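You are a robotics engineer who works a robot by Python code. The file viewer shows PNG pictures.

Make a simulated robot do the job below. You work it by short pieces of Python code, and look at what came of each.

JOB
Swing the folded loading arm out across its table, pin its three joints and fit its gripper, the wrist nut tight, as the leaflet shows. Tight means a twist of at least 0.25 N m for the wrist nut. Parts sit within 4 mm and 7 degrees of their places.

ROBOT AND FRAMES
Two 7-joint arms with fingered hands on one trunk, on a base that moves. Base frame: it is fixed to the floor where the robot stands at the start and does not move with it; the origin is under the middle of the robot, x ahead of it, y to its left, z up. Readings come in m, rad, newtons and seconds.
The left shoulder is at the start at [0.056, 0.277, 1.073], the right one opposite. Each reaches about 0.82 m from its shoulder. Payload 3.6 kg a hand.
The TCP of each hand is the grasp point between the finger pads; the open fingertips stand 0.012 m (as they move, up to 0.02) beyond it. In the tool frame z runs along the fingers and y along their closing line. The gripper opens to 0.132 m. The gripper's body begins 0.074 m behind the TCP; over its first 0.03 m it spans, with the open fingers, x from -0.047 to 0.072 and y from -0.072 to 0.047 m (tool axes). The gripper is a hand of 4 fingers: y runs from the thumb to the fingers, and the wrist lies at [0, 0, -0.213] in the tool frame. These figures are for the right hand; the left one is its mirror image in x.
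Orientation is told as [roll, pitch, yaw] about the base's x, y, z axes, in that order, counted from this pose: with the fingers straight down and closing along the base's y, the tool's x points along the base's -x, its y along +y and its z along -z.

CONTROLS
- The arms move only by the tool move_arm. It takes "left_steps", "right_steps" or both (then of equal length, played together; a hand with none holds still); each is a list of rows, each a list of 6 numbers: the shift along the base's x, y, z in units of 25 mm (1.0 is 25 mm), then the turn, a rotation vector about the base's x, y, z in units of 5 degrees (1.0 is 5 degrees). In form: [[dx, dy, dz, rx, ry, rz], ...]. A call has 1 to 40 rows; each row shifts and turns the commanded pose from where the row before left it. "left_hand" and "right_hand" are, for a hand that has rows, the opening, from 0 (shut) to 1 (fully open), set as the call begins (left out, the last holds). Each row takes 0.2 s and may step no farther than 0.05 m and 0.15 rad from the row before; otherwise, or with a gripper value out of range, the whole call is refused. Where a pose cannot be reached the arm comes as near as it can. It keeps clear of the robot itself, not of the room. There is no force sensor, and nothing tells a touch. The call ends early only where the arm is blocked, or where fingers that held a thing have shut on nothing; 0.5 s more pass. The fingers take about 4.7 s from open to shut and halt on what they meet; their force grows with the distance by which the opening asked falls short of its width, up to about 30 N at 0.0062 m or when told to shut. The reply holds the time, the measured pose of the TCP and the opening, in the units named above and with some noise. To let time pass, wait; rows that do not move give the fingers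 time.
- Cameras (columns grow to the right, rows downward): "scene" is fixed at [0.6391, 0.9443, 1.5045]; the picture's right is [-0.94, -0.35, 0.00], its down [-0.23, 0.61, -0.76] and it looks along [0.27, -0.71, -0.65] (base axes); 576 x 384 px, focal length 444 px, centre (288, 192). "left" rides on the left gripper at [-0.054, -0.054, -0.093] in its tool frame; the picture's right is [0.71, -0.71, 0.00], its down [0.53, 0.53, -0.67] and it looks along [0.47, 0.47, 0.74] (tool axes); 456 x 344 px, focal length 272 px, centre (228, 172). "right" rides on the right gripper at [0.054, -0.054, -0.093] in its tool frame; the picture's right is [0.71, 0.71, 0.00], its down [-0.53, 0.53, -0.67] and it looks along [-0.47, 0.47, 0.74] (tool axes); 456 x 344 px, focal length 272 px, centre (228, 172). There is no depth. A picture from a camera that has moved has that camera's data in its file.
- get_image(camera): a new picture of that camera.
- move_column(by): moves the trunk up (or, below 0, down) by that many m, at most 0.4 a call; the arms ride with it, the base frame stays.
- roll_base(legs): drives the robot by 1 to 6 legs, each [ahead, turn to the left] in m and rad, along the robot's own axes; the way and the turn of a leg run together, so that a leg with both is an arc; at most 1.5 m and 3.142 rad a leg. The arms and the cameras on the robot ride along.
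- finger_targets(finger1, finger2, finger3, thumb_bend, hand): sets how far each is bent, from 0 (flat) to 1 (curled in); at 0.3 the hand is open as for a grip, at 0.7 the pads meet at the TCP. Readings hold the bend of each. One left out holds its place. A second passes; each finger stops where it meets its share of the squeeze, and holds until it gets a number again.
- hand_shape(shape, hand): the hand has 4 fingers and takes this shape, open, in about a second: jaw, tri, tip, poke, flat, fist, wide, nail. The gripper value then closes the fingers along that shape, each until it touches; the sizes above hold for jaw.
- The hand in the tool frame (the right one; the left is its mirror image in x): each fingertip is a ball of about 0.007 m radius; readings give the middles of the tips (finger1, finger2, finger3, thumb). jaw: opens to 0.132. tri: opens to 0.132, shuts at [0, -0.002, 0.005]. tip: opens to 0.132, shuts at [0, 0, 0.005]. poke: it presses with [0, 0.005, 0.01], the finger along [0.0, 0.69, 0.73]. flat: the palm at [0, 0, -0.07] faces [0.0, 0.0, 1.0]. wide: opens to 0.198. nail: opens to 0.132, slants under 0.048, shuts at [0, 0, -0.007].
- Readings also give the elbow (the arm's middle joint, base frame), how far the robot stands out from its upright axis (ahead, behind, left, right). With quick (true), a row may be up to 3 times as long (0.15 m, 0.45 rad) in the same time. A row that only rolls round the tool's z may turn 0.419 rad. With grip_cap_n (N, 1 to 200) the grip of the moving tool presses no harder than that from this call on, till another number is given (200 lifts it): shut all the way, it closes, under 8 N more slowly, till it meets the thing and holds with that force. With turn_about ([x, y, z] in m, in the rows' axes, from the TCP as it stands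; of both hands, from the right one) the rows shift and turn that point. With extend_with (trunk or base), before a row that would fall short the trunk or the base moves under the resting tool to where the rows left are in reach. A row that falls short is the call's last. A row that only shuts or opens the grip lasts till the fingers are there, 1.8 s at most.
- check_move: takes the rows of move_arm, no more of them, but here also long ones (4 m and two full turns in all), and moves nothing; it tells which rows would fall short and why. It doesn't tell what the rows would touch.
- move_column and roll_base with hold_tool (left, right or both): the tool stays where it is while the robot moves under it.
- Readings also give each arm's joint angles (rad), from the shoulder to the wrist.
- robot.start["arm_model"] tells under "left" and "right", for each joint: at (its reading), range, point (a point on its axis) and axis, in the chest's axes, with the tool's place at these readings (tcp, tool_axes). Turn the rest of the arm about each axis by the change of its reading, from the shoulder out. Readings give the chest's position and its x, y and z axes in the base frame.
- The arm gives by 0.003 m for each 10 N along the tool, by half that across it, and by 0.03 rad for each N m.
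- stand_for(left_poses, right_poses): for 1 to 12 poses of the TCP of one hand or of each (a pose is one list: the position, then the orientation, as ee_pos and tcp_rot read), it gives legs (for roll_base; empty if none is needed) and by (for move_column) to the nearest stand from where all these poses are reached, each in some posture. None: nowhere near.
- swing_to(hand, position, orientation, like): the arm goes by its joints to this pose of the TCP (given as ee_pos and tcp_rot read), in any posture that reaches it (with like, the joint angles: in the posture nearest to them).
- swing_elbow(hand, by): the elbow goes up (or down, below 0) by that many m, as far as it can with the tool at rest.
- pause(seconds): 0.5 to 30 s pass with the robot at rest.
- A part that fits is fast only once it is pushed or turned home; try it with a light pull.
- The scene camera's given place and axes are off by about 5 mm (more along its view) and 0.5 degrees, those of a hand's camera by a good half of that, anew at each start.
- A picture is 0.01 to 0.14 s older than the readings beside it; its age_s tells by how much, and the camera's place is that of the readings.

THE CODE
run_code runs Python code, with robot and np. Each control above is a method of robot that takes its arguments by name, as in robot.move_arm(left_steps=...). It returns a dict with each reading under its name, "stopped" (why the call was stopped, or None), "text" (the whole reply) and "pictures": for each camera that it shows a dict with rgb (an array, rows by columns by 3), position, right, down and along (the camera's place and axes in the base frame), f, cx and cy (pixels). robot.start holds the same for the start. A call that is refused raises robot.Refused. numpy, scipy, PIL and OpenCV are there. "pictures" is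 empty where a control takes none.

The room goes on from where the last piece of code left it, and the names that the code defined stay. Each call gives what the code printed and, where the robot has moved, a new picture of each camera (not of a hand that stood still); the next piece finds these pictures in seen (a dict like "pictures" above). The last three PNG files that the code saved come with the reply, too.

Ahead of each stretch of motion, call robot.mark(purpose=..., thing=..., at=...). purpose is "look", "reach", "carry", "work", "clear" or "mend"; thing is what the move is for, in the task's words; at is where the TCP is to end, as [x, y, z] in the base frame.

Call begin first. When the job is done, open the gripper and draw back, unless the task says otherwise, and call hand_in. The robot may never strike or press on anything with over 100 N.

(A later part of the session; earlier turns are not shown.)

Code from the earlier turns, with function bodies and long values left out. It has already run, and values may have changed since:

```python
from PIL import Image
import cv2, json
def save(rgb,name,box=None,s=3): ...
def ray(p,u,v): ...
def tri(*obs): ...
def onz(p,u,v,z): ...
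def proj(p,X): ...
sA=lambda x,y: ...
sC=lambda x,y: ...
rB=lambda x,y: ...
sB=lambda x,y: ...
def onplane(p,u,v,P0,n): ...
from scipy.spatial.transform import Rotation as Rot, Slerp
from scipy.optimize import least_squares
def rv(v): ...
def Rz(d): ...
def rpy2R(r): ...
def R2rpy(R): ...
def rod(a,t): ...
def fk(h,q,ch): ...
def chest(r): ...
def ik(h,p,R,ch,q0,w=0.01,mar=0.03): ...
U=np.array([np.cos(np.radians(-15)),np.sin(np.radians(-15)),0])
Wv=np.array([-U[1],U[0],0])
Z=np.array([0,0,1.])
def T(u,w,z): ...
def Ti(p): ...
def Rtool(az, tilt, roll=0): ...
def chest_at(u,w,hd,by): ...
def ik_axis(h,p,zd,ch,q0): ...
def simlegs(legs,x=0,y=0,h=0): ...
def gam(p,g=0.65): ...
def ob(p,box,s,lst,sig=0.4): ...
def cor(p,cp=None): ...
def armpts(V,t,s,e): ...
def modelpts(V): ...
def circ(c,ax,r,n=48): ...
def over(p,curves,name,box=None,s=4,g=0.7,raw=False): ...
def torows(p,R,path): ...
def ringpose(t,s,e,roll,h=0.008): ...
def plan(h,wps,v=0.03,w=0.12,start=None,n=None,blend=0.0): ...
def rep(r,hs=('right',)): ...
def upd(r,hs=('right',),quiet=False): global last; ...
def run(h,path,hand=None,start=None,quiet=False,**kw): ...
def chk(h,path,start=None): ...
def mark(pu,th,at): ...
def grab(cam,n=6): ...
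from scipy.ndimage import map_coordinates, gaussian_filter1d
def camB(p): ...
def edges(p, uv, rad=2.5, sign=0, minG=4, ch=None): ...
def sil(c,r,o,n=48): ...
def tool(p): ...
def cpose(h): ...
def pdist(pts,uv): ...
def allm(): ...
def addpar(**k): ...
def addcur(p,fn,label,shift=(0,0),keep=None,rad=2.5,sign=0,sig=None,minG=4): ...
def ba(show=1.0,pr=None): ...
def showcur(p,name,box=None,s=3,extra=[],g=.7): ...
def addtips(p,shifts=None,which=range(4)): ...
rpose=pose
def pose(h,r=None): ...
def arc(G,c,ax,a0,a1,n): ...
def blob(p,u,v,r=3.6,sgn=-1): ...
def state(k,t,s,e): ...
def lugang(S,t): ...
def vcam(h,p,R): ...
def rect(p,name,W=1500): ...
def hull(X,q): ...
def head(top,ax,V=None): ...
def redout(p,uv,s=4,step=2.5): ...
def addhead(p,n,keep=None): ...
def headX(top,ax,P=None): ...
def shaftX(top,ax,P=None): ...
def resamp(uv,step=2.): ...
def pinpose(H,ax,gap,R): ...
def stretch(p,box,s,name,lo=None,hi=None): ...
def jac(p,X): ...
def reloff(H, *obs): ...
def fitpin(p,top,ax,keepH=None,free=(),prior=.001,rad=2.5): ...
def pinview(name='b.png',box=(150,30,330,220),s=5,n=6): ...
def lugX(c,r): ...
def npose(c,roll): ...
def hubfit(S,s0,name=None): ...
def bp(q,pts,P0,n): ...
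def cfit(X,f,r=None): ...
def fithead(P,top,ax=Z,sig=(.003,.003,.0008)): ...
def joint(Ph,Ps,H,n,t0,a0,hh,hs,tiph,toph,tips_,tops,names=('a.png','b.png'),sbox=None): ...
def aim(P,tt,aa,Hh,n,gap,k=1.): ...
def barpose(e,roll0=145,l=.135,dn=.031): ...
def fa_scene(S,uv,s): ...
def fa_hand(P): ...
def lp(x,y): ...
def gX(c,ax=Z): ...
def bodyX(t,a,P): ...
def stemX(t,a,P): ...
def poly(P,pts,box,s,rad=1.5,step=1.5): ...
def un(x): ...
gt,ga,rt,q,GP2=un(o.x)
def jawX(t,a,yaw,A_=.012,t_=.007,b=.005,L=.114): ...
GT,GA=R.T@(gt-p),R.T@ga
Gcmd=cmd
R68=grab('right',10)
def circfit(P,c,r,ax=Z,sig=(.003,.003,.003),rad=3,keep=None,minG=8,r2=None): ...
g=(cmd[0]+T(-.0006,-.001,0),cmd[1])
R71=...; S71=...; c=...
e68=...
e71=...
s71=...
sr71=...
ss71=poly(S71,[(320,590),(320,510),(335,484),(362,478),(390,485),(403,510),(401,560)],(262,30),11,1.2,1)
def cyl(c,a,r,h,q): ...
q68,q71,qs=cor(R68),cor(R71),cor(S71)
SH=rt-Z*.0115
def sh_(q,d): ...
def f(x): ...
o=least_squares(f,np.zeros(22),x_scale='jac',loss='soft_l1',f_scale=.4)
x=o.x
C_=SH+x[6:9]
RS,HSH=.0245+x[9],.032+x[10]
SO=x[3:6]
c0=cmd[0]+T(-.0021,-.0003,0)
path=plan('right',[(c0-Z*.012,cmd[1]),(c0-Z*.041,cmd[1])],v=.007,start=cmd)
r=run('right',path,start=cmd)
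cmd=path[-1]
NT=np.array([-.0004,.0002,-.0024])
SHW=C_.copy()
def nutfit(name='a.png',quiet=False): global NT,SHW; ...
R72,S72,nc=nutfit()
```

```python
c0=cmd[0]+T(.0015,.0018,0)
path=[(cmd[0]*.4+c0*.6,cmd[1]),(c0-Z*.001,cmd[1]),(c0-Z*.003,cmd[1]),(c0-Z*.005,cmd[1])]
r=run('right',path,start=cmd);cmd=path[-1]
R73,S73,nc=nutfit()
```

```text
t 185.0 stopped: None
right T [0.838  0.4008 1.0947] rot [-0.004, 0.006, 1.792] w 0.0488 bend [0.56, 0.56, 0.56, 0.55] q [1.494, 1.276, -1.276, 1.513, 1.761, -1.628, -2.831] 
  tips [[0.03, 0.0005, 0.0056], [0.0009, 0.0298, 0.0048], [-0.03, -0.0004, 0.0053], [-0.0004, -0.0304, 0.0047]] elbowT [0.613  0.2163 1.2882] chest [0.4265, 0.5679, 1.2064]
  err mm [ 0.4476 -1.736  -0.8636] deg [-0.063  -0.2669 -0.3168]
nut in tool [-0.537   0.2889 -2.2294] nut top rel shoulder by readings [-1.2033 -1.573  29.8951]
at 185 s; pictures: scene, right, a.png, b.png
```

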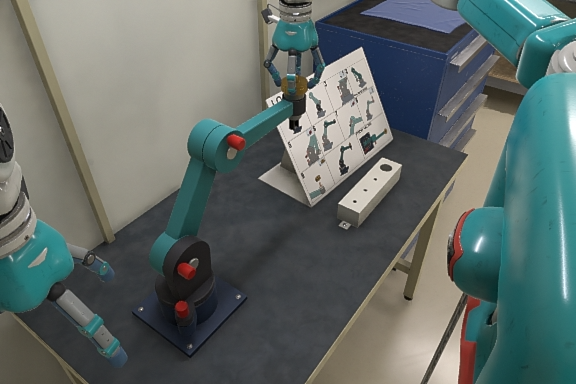

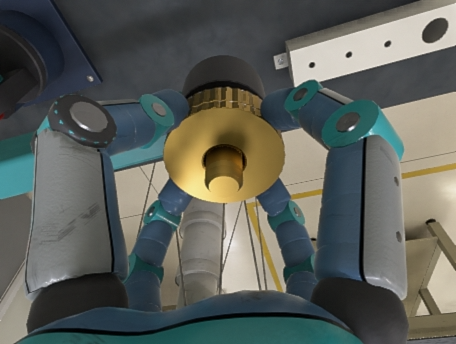

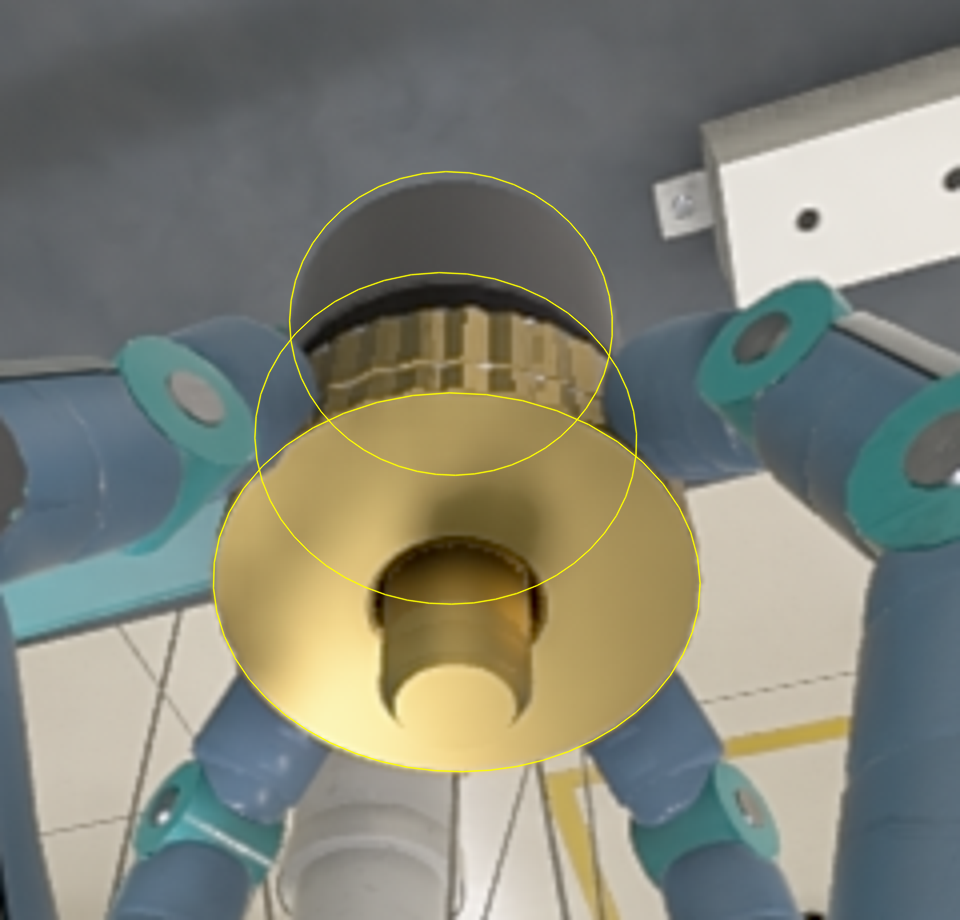

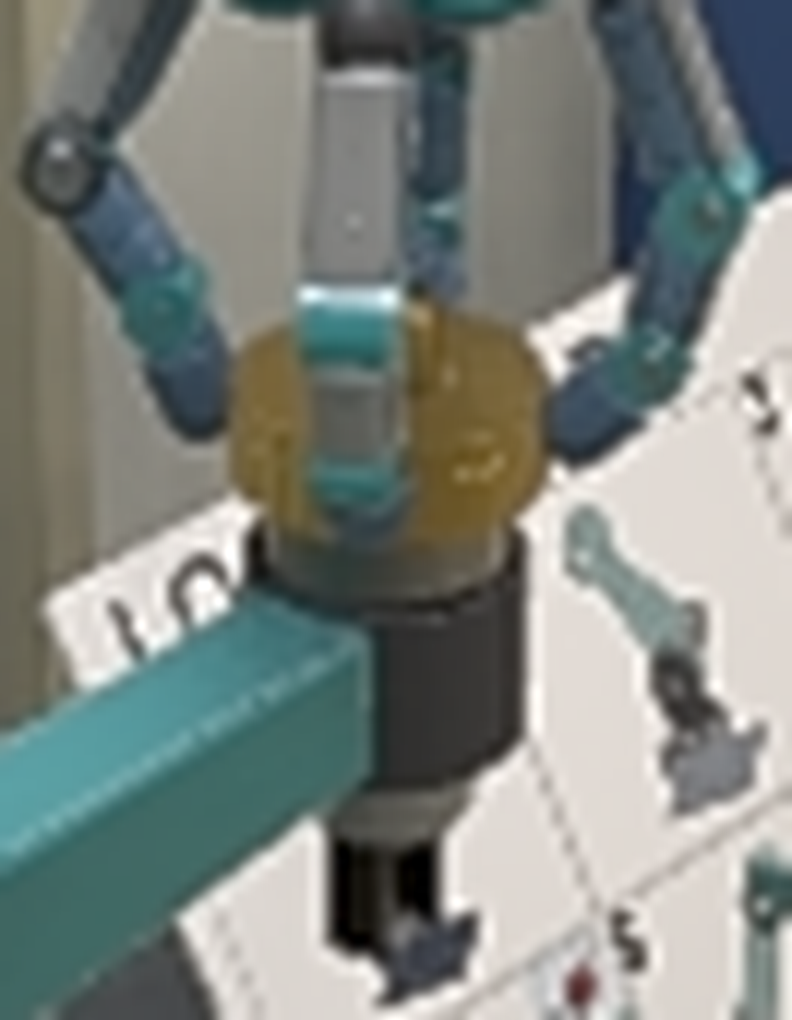

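```python
def vedge(P,x0,x1,y0,y1,fn=lambda a:a.mean(-1),sg=0):
    a=fn(np.asarray(P['rgb'])[y0:y1,x0:x1]).mean(1);t=np.arange(0,len(a)-1,.05);g=gaussian_filter1d(np.interp(t,np.arange(len(a)),a),12,order=1)
    g=np.abs(g) if sg==0 else g*sg;return round(float(y0+.5+t[g.argmax()]),2)
def gauge(P,S):
    return dict(ring_hand=vedge(P,219,229,46,68),stem_near=vedge(P,221,227,160,203,sg=1),nutbot_scene=vedge(S,298,301,88,104,lambda a:a[...,0]-a[...,2],-1),ringbot_scene=vedge(S,301,303,108,119,sg=1),bar_scene=vedge(S,266,269,102,114,lambda a:a[...,1]-a[...,0],1))
print(gauge(R72,S72));print(gauge(R73,S73))
path=[(cmd[0]-Z*z,cmd[1]) for z in(.0012,.0025)]
r=run('right',path,start=cmd);cmd=path[-1]
R74,S74,nc=nutfit();print(gauge(R74,S74))
```

```text
{'ring_hand': 50.35, 'stem_near': 165.95, 'nutbot_scene': 92.85, 'ringbot_scene': 114.2, 'bar_scene': 108.75}
{'ring_hand': 55.2, 'stem_near': 176.2, 'nutbot_scene': 95.2, 'ringbot_scene': 114.45, 'bar_scene': 108.75}
t 185.7 stopped: None
right T [0.8397 0.4007 1.0922] rot [-0.004, 0.006, 1.792] w 0.0488 bend [0.56, 0.56, 0.56, 0.55] q [1.492, 1.274, -1.276, 1.511, 1.759, -1.627, -2.831] 
  tips [[0.03, 0.0005, 0.0056], [0.0009, 0.0298, 0.0048], [-0.03, -0.0004, 0.0053], [-0.0004, -0.0304, 0.0047]] elbowT [0.615  0.2173 1.2878] chest [0.4266, 0.5678, 1.2064]
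  err mm [ 2.4592 -1.0179  1.2868] deg [-0.0009 -0.1674 -0.2581]
nut in tool [-0.5491  0.2782 -2.2734] nut top rel shoulder by readings [ 0.8155 -0.8422 29.5908]
{'ring_hand': 55.2, 'stem_near': 176.95, 'nutbot_scene': 95.4, 'ringbot_scene': 114.45, 'bar_scene': 108.8}
at 186 s; pictures: scene, a.png, b.png
```

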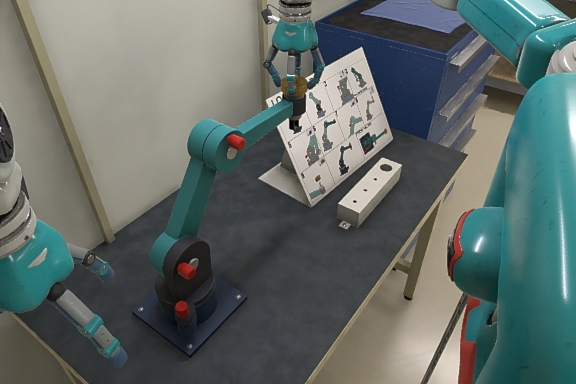

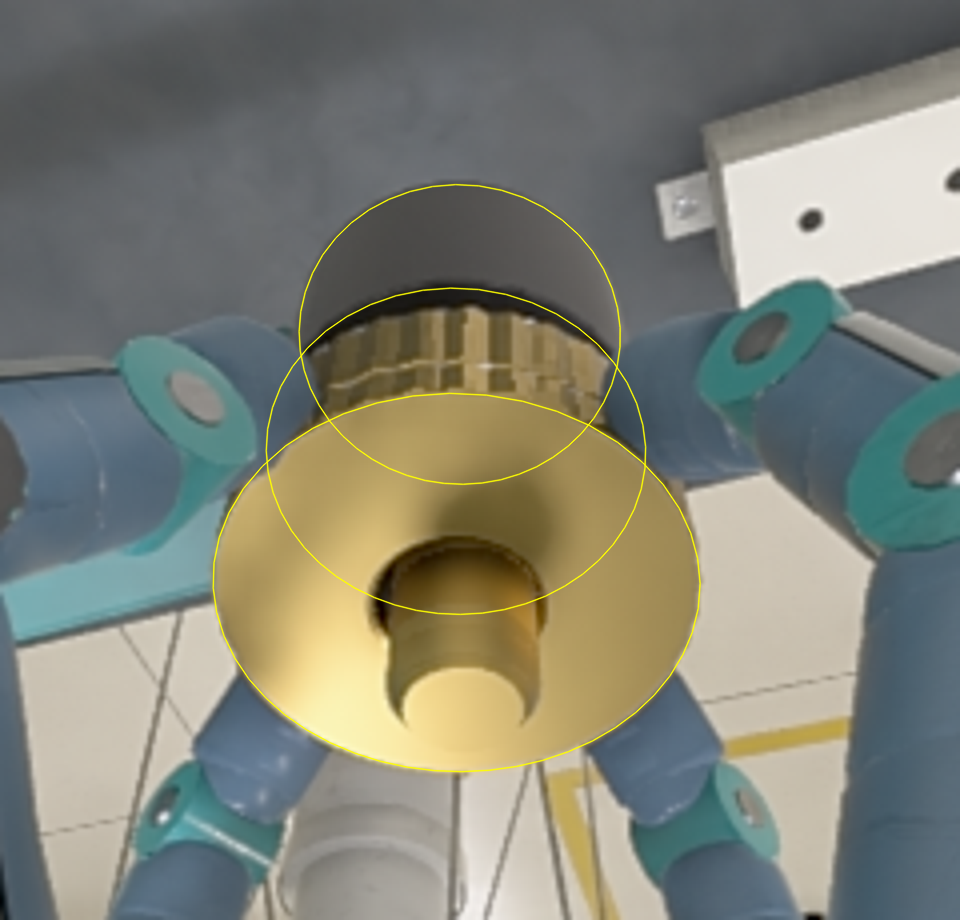

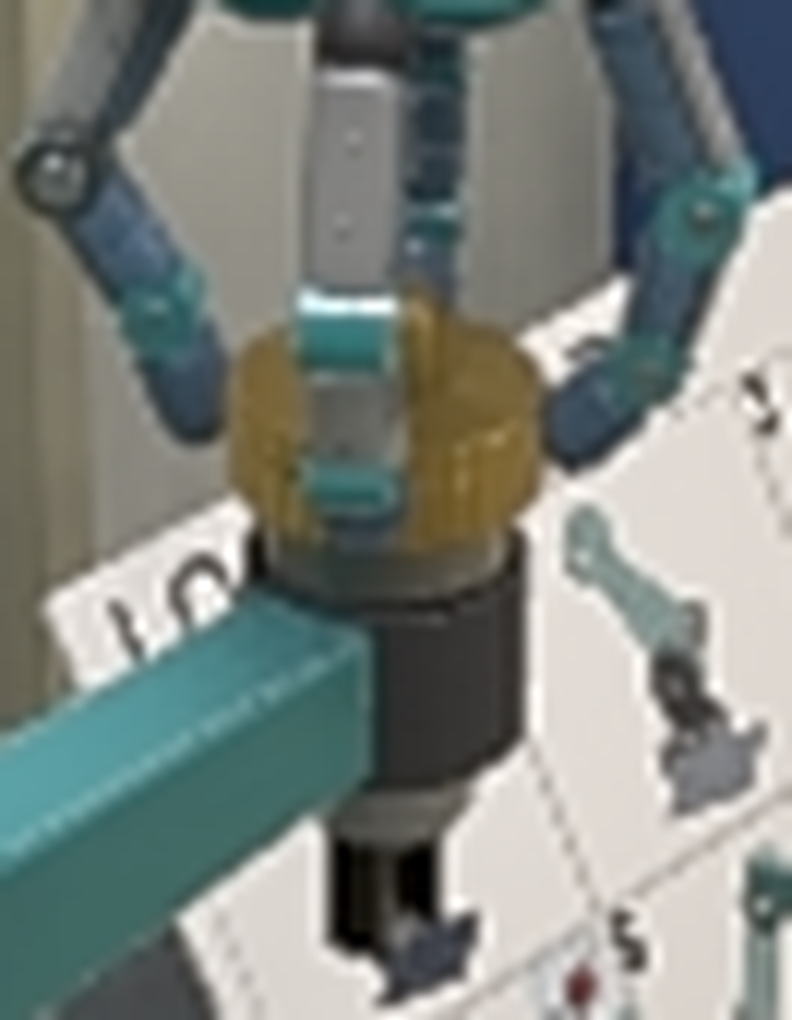

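```python
def screw(deg,dz,rate=16,**kw):
    global cmd
    n_=int(np.ceil(abs(deg)/rate))+(2 if abs(deg)>2*rate else 0)
    a=arc(cmd,cmd[0],-Z,0,deg,n_)
    vel=np.minimum(1,np.minimum(np.arange(n_)+.7,np.arange(n_)[::-1]+.7)/2.4);s=np.cumsum(vel)/vel.sum()
    path=[(p_+Z*dz*k,R_) for (p_,R_),k in zip(a,s)]
    r=run('right',path,start=cmd,**kw);cmd=path[-1];return r
def lag():
    return np.degrees(Rot.from_matrix(pose('right')[1]@cmd[1].T).as_rotvec()[2]),np.degrees(Rot.from_matrix(rpose('right')[1]@cmd[1].T).as_rotvec()[2])
mark('work','wrist nut',cmd[0]-Z*.008)
print(lag())
r=screw(120,0)
R75,S75,nc=nutfit();print(gauge(R75,S75),lag())
```

```text
(np.float64(-0.2580759229896984), np.float64(-0.32527415069798865))
t 188.1 stopped: None
right T [0.8381 0.4024 1.0933] rot [-0.001, 0.006, -0.301] w 0.0488 bend [0.56, 0.56, 0.56, 0.55] q [1.574, 1.283, -1.403, 1.508, 1.817, -1.578, -0.752] 
  tips [[0.03, 0.0005, 0.0056], [0.0009, 0.0298, 0.0048], [-0.03, -0.0004, 0.0053], [-0.0004, -0.0304, 0.0047]] elbowT [0.6128 0.2178 1.2997] chest [0.4265, 0.5679, 1.2059]
  err mm [ 0.6216 -0.9967 -0.4294] deg [ 0.0146  0.3528 -0.2036]
nut in tool [-0.5833  0.5004 -2.0715] nut top rel shoulder by readings [ 0.1012 -0.7004 27.6706]
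{'ring_hand': 55.75, 'stem_near': 175.05, 'nutbot_scene': 96.1, 'ringbot_scene': 114.75, 'bar_scene': 109.0} (np.float64(-0.2036153805657478), np.float64(-0.24585698750719717))
at 188 s; pictures: scene, right, a.png, b.png
```

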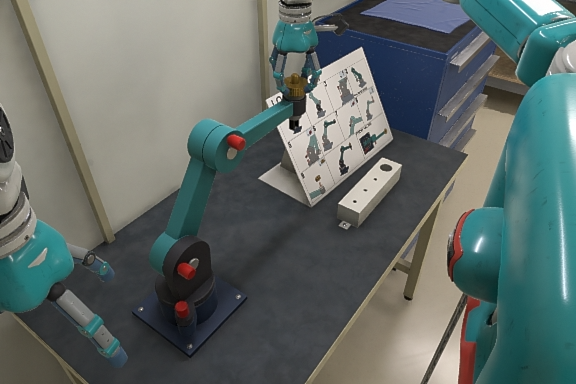

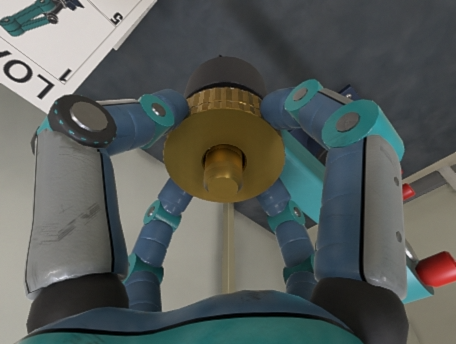

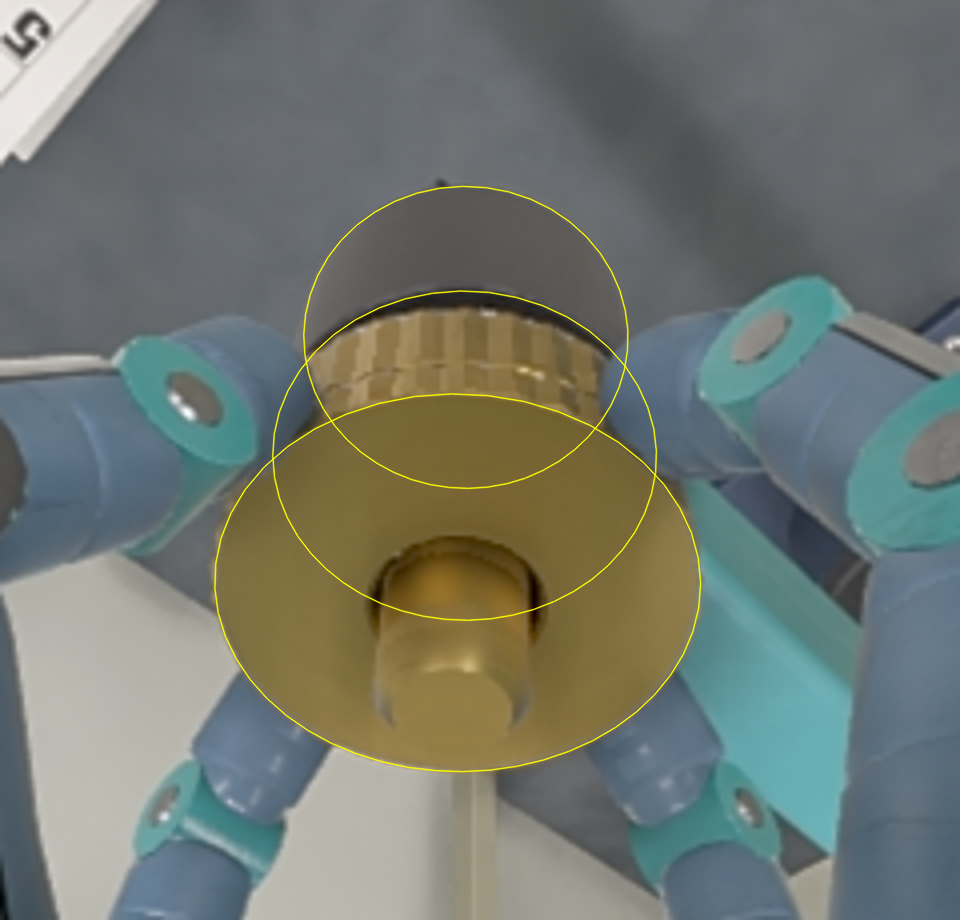

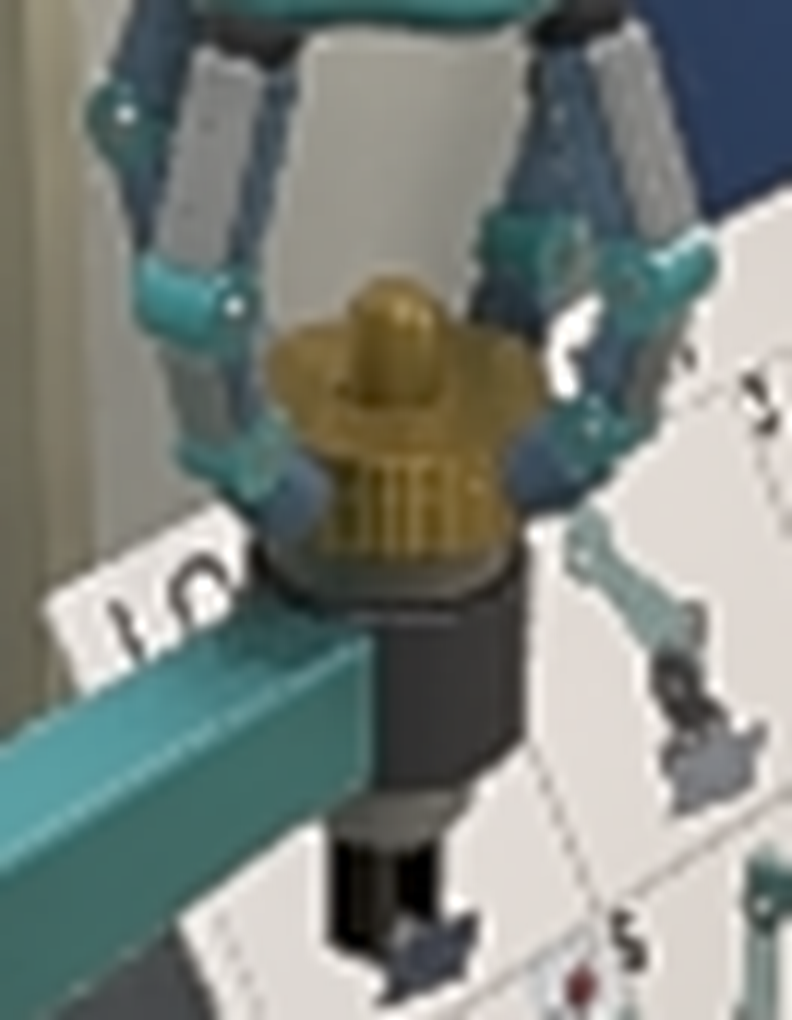

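```python
r=screw(206,-.0011)
R76,S76,nc=nutfit();print(gauge(R76,S76),lag())
```

```text
t 191.4 stopped: None
right T [0.84   0.4015 1.0913] rot [0.0, 0.001, 2.391] w 0.0484 bend [0.56, 0.56, 0.56, 0.55] q [1.751, 1.29, -1.677, 1.518, 1.918, -1.454, 2.812] 
  tips [[0.03, 0.0005, 0.0056], [0.0009, 0.0298, 0.0048], [-0.03, -0.0004, 0.0053], [-0.0004, -0.0304, 0.0047]] elbowT [0.6069 0.2271 1.3287] chest [0.4285, 0.5682, 1.2052]
  err mm [-1.0943 -0.727  -2.4175] deg [-0.0285 -0.101  -0.0304]
nut in tool [-0.202  -0.1011 -2.2445] nut top rel shoulder by readings [-2.3643 -0.7225 24.7588]
{'ring_hand': 55.65, 'stem_near': 165.9, 'nutbot_scene': 90.0, 'ringbot_scene': 114.5, 'bar_scene': 108.95} (np.float64(-0.0304472816472927), np.float64(-0.005791183737588742))
at 191 s; pictures: scene, right, a.png, b.png
```

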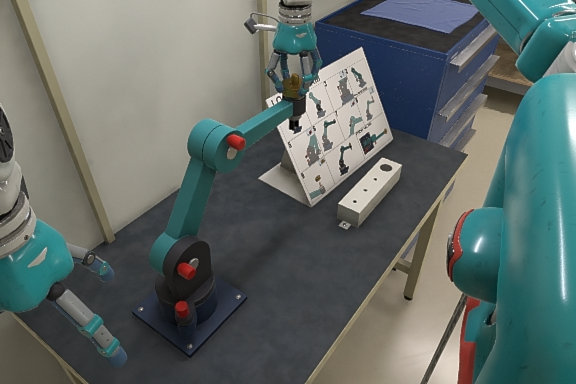

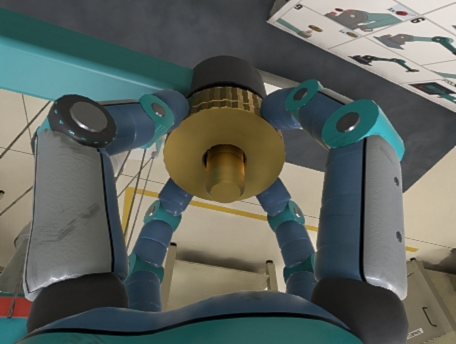

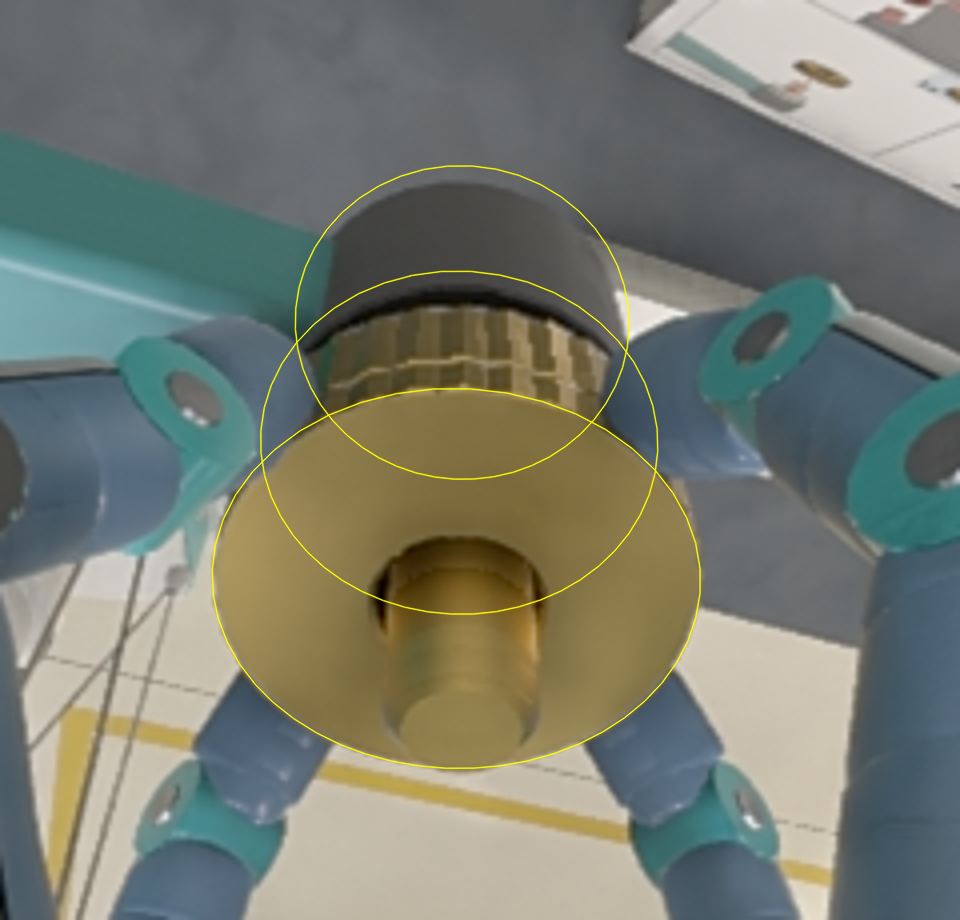

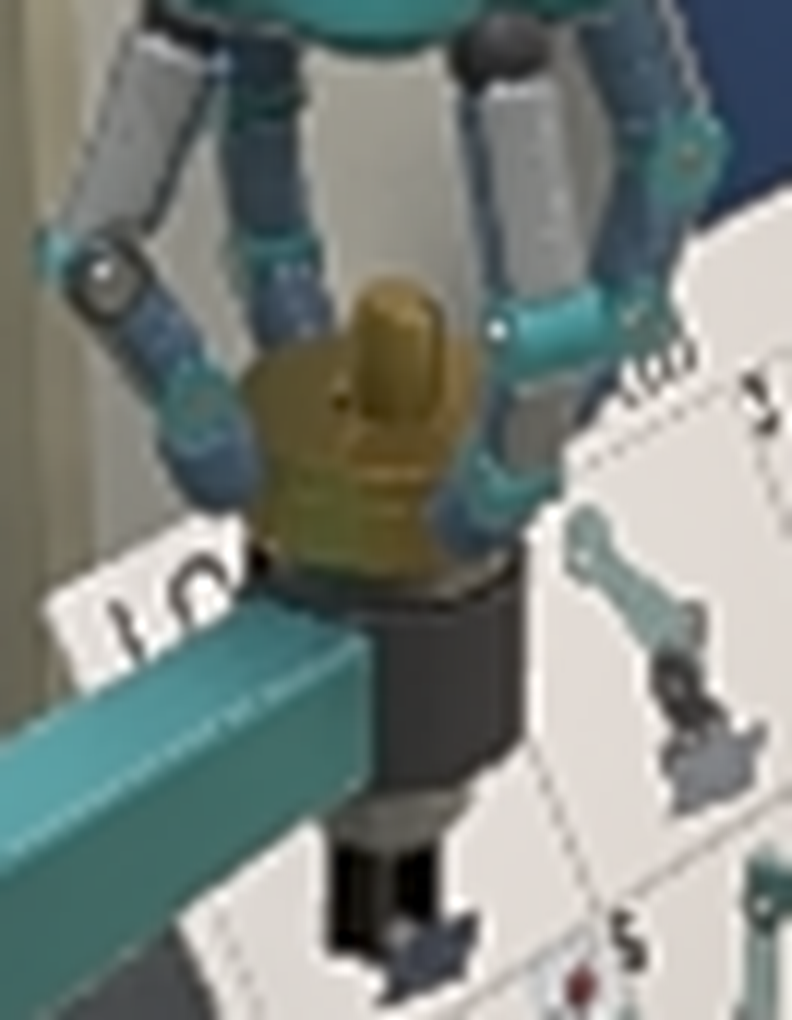

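```python
def rewind(deg,dz=0.,cap=10):
    global cmd
    n_=int(np.ceil(deg/23))+2;a=arc(cmd,cmd[0],Z,0,deg,n_)
    path=[cmd]*3+[(p_+Z*dz*(i+1)/n_,R_) for i,(p_,R_) in enumerate(a)]
    r=run('right',path,hand=.52,start=cmd);cmd=path[-1]
    P,S,nc=nutfit('c.png');print('free lag',lag())
    return P,S,nc
R77,S77,nc=rewind(326,-.0005)
print(gauge(R77,S77))
if np.hypot(*NT[:2])<.002:
    r=upd(robot.move_arm(right_steps=[[0]*6],right_hand=0.0,grip_cap_n=10));print(lag())
    R77b=grab('right',6)
    r=screw(150,-.0017)
    R78,S78,nc=nutfit();print(gauge(R78,S78),lag())
    Image.fromarray(np.hstack([over(s_,[],None,(272,62,318,135),11,.8) for s_ in (S74,S77,S78)])).save('b.png')
```

```text
t 196.7 stopped: None
right T [0.8383 0.4026 1.0898] rot [-0.002, 0.004, 1.795] w 0.0683 bend [0.49, 0.49, 0.49, 0.49] q [1.491, 1.272, -1.283, 1.517, 1.759, -1.62, -2.827] 
  tips [[0.0416, 0.0008, 0.0054], [-0.0001, 0.0407, 0.0059], [-0.0403, -0.0001, 0.0051], [0.0004, -0.041, 0.0054]] elbowT [0.6161 0.2182 1.2851] chest [0.4277, 0.5673, 1.2046]
  err mm [-0.2734  1.1456 -1.5209] deg [-0.1135 -0.1389 -0.1344]
nut in tool [ 0.7436 -0.2828 -2.004 ] nut top rel shoulder by readings [-0.816   0.4436 24.9176]
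free lag (np.float64(-0.13435401519393897), np.float64(-0.15384633410638363))
{'ring_hand': 54.05, 'stem_near': 179.85, 'nutbot_scene': 97.4, 'ringbot_scene': 114.85, 'bar_scene': 109.0}
t 198.2 stopped: None
right T [0.8385 0.4024 1.0896] rot [-0.001, 0.004, 1.795] w 0.0475 bend [0.55, 0.56, 0.56, 0.56] q [1.491, 1.271, -1.283, 1.515, 1.759, -1.621, -2.827] 
  tips [[0.0309, -0.0003, 0.0049], [-0.0003, 0.0299, 0.0048], [-0.0296, -0.0004, 0.0056], [0.0001, -0.0296, 0.0055]] elbowT [0.6161 0.2182 1.2851] chest [0.4278, 0.567, 1.2046]
(np.float64(-0.1950495530731632), np.float64(-0.15396096418418218))
t 201.0 stopped: None
right T [0.8376 0.4028 1.0887] rot [-0.002, 0.008, -0.825] w 0.0473 bend [0.56, 0.56, 0.56, 0.56] q [1.593, 1.283, -1.449, 1.506, 1.834, -1.552, -0.236] 
  tips [[0.0308, -0.0004, 0.0051], [-0.0003, 0.0299, 0.0048], [-0.0296, -0.0004, 0.0056], [0.0001, -0.0296, 0.0055]] elbowT [0.6133 0.2197 1.3039] chest [0.4269, 0.5671, 1.2055]
  err mm [ 0.5651 -1.2897 -0.3162] deg [ 0.2496  0.5353 -0.1766]
nut in tool [-0.1765  0.3359 -2.0121] nut top rel shoulder by readings [-0.2232 -1.289  24.4257]
{'ring_hand': 56.95, 'stem_near': 201.7, 'nutbot_scene': 91.2, 'ringbot_scene': 115.05, 'bar_scene': 109.25} (np.float64(-0.17663855421941752), np.float64(-0.26855820762000554))
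at 201 s; pictures: scene, right, c.png, a.png, b.png
```

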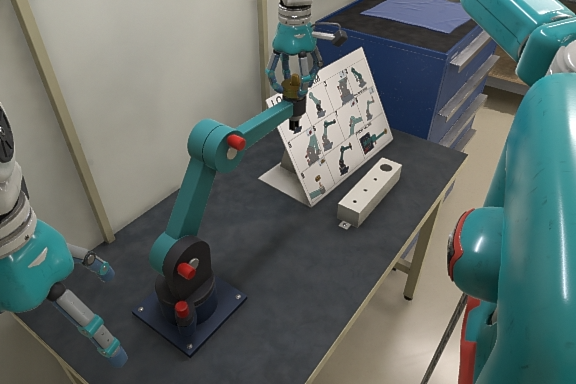

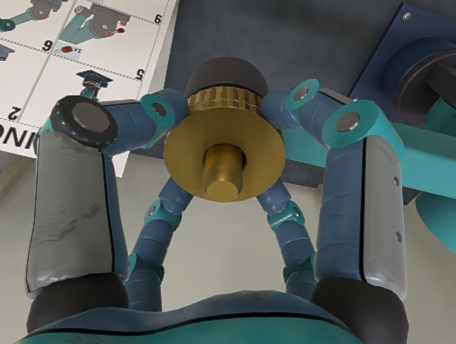

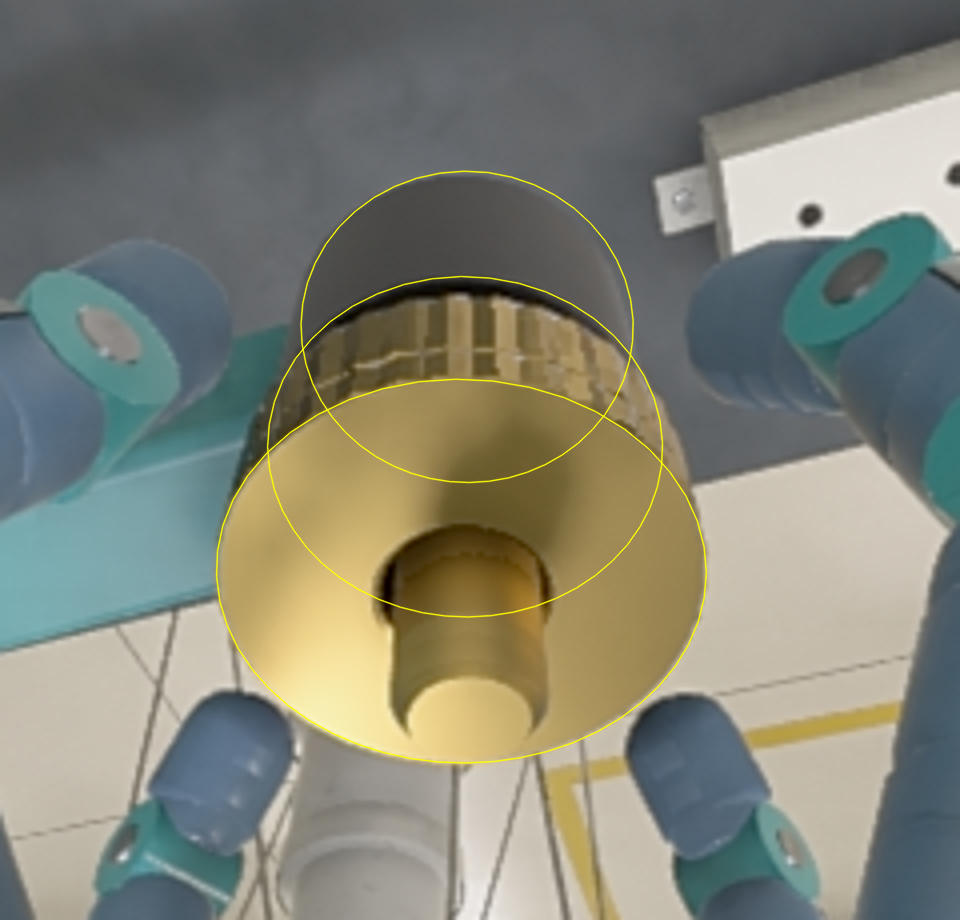

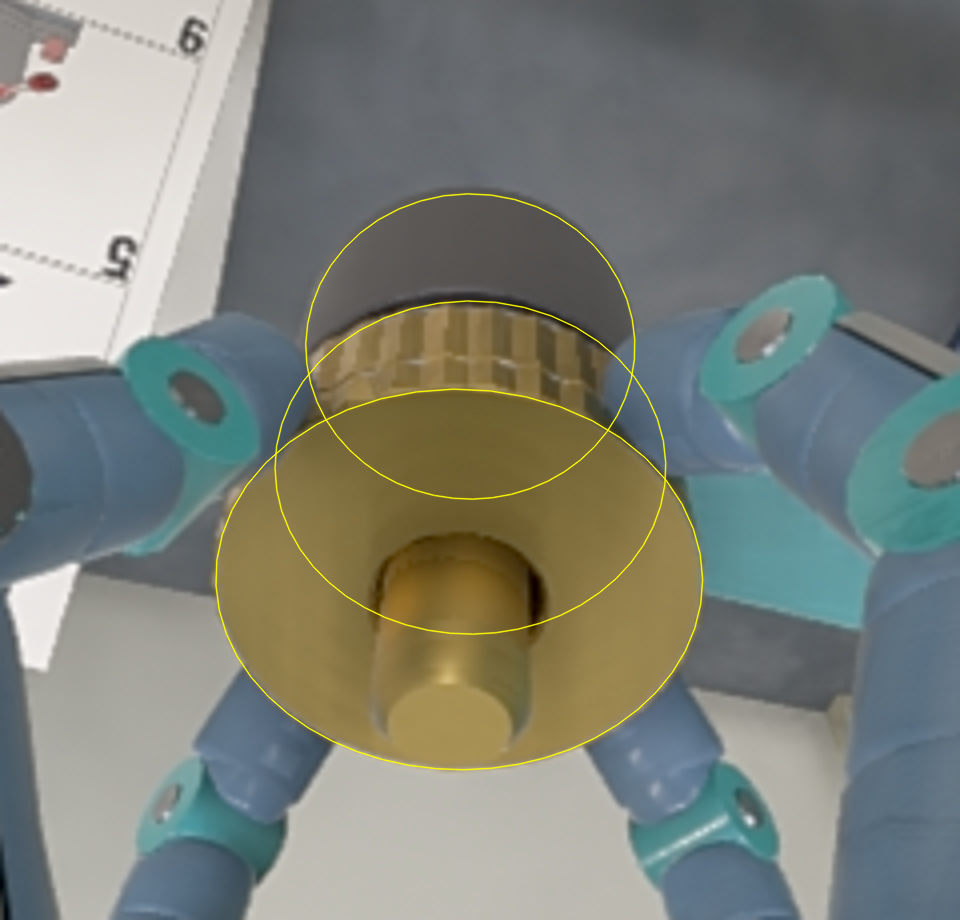

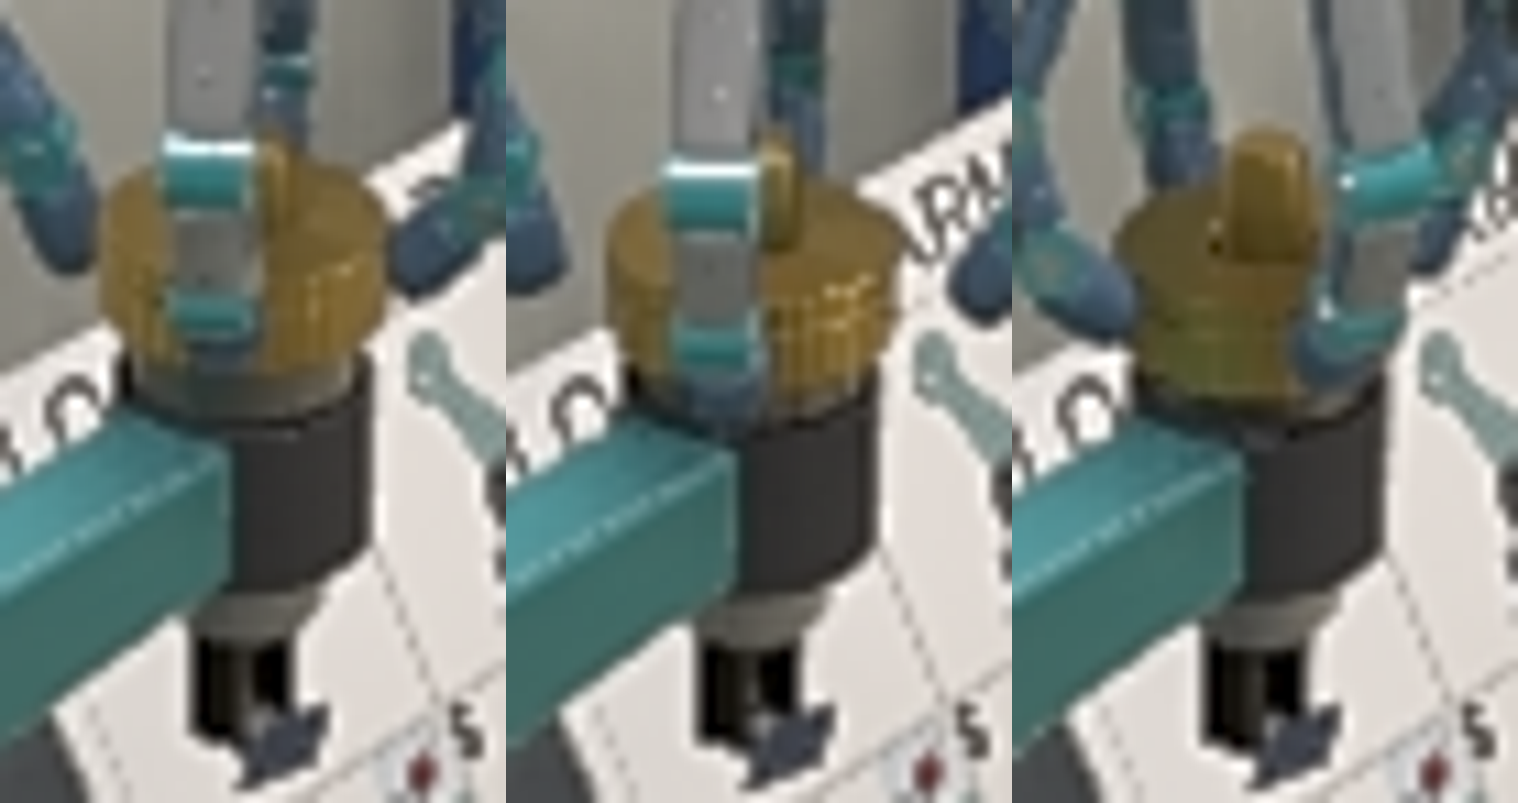

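```python
base=-.18;PICS=[R77b,R78]
for dg,dz in [(60,-.0002),(58,-.0005),(58,-.0006)]:
    r=screw(dg,dz,quiet=True);L=lag();P=grab('right',5);S=grab('scene',10);PICS.append(P);g_=gauge(P,S)
    print(dg,np.round(L,2),r['right_joint angles'][6],g_['ringbot_scene'],g_['bar_scene'],r['right_fingertips'])
    if np.mean(L)>.2: break
R79,S79,nc=nutfit()
Image.fromarray(np.vstack([over(s_,[],None,(170,75,280,115),6,.7) for s_ in PICS])).save('c.png')
```

```text
60 [-0.31 -0.26] 0.81 115.1 109.25 [[0.0308, -0.0004, 0.0051], [-0.0003, 0.0299, 0.0048], [-0.0296, -0.0004, 0.0056], [0.0001, -0.0296, 0.0055]]
58 [0.09 0.05] 1.808 114.9 109.05 [[0.0308, -0.0004, 0.0051], [-0.0003, 0.0299, 0.0048], [-0.0296, -0.0004, 0.0056], [0.0001, -0.0296, 0.0055]]
58 [-0.16 -0.06] 2.812 114.9 109.15 [[0.0309, 0.0, 0.0044], [-0.0003, 0.0299, 0.0048], [-0.0296, -0.0004, 0.0056], [0.0001, -0.0296, 0.0055]]
nut in tool [ 0.1232  0.2695 -2.1309] nut top rel shoulder by readings [-0.3849 -0.7255 22.2356]
at 206 s; pictures: scene, right, a.png, b.png, c.png
```

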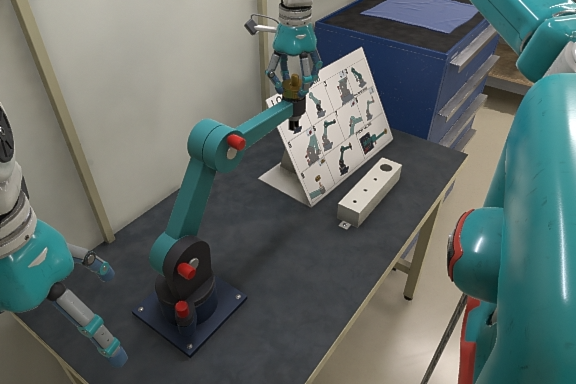

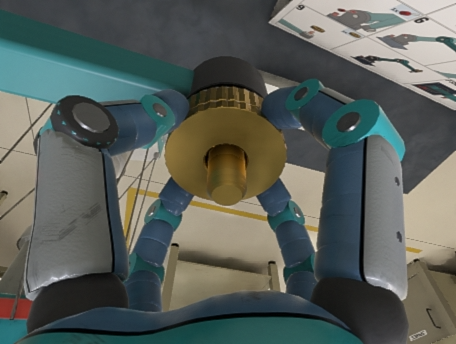

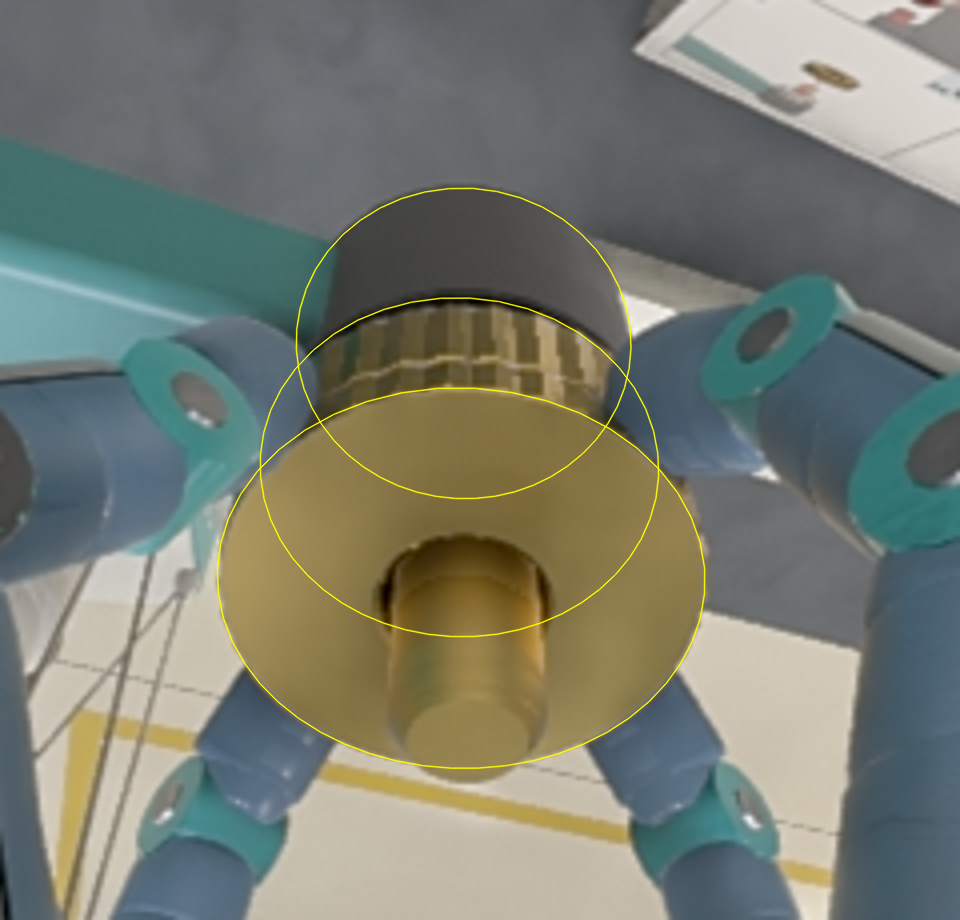

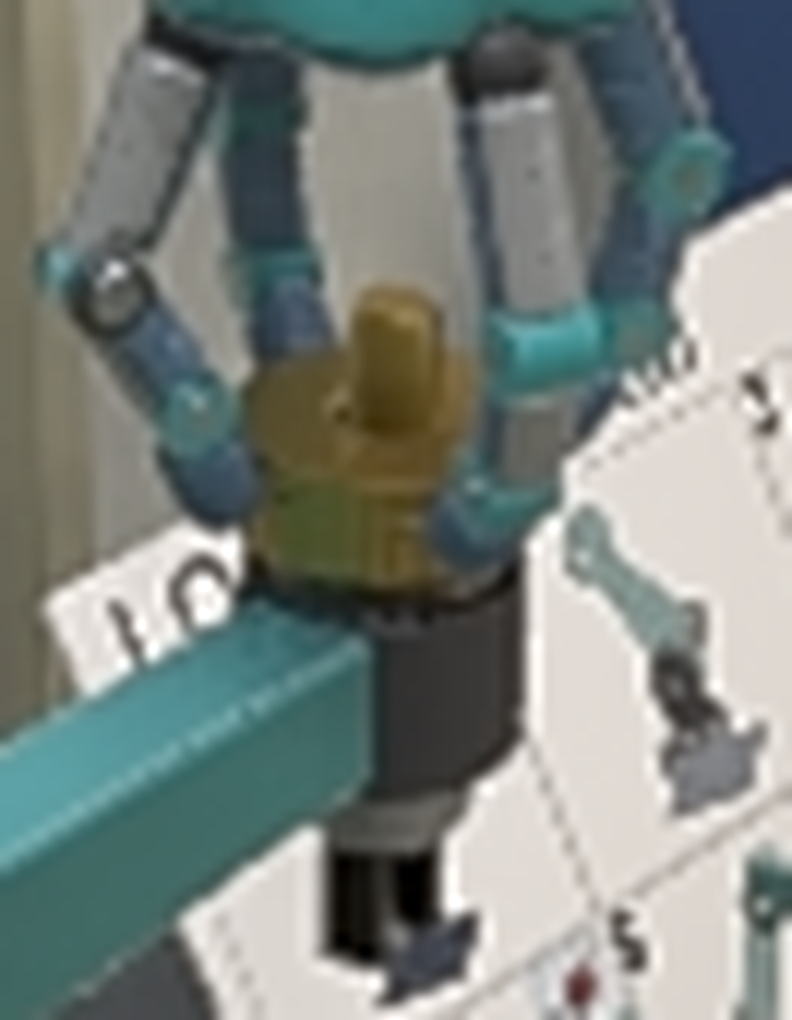

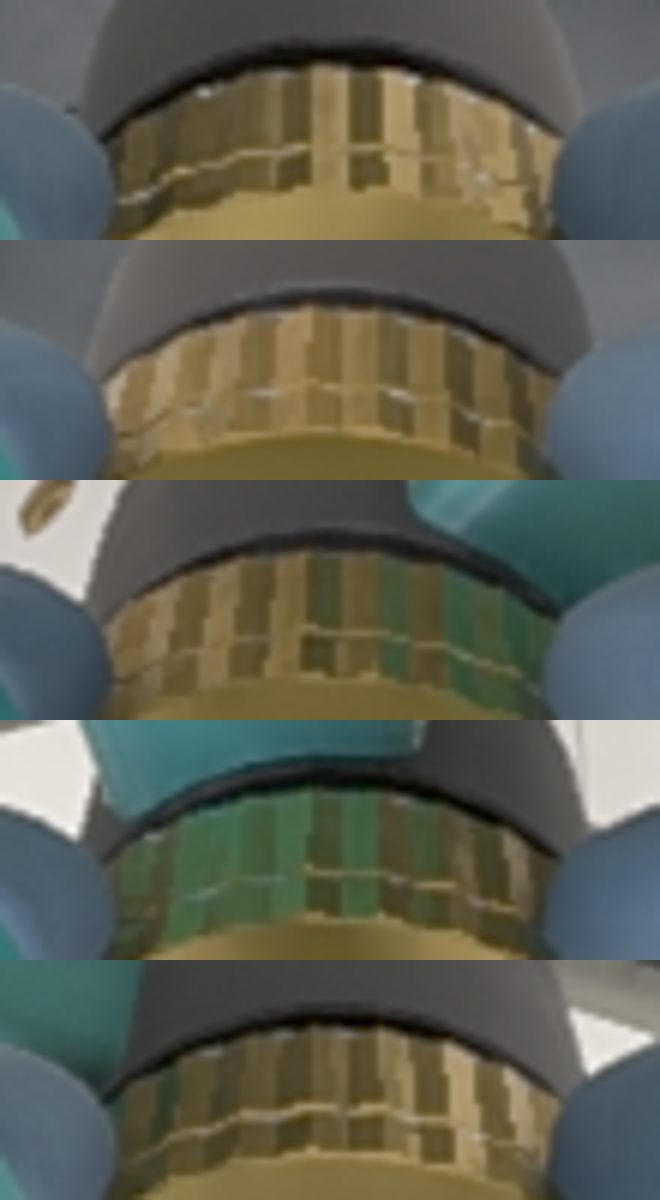

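```python
R80,S80,nc=rewind(326,0.)
print(gauge(R77,S77));print(gauge(R80,S80))
r=upd(robot.move_arm(right_steps=[[0]*6],right_hand=0.0,grip_cap_n=10),quiet=True);print(lag())
PICS=[grab('right',5)]
for dg,dz in [(82,-.0001),(82,-.0003),(81,-.0005),(81,-.0007)]:
    r=screw(dg,dz,quiet=True);L=lag();P=grab('right',5);S=grab('scene',10);PICS.append(P);g_=gauge(P,S)
    print(dg,np.round(L,2),r['right_joint angles'][6],g_['ringbot_scene'],g_['bar_scene'],r['right_fingertips'])
    if np.mean(L)>.2: break
R81,S81,nc=nutfit()
Image.fromarray(np.vstack([over(s_,[],None,(170,75,280,115),6,.7) for s_ in PICS])).save('c.png')
Image.fromarray(np.hstack([over(s_,[],None,(272,62,318,135),11,.8) for s_ in (S77,S80,S81)])).save('b.png')
```

```text
t 211.2 stopped: None
right T [0.8378 0.4025 1.0888] rot [-0.001, -0.001, 1.794] w 0.0681 bend [0.49, 0.49, 0.5, 0.49] q [1.492, 1.274, -1.292, 1.513, 1.765, -1.614, -2.834] 
  tips [[0.0415, -0.0002, 0.0048], [-0.0004, 0.0412, 0.005], [-0.0411, -0.0002, 0.0051], [0.0005, -0.041, 0.0051]] elbowT [0.6139 0.2156 1.2851] chest [0.4272, 0.5685, 1.2046]
  err mm [-0.2991 -0.796   0.9353] deg [-0.0349  0.1167 -0.0469]
nut in tool [ 0.0916 -0.1127 -0.7217] nut top rel shoulder by readings [-1.2905 -1.0044 23.0888]
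free lag (np.float64(-0.04694767142193346), np.float64(-0.2114001661915052))
{'ring_hand': 54.05, 'stem_near': 179.85, 'nutbot_scene': 97.4, 'ringbot_scene': 114.85, 'bar_scene': 109.0}
{'ring_hand': 55.2, 'stem_near': 180.9, 'nutbot_scene': 98.5, 'ringbot_scene': 115.0, 'bar_scene': 109.15}
(np.float64(-0.28825571222373864), np.float64(-0.21134287041198435))
82 [-0.27 -0.26] -1.41 115.25 109.35 [[0.0303, -0.0003, 0.0049], [-0.0009, 0.0298, 0.0051], [-0.0302, -0.0002, 0.0053], [0.0, -0.0302, 0.0045]]
82 [-0.35 -0.48] 0.019 115.45 109.5 [[0.0303, -0.0003, 0.0049], [-0.0009, 0.0298, 0.0051], [-0.0302, -0.0002, 0.0053], [0.0003, -0.0313, 0.0051]]
81 [-0.31 -0.32] 1.412 115.5 109.45 [[0.0303, -0.0003, 0.0049], [-0.0009, 0.0298, 0.0051], [-0.0302, -0.0002, 0.0053], [-0.0004, -0.03, 0.005]]
81 [-0.34 -0.41] 2.82 115.55 109.5 [[0.0309, -0.0001, 0.0055], [-0.0009, 0.0298, 0.0051], [-0.0302, -0.0002, 0.0053], [-0.0004, -0.03, 0.005]]
nut in tool [ 0.038   0.0242 -0.8509] nut top rel shoulder by readings [ 0.4773 -1.5066 19.9915]
at 221 s; pictures: scene, a.png, c.png, b.png
```

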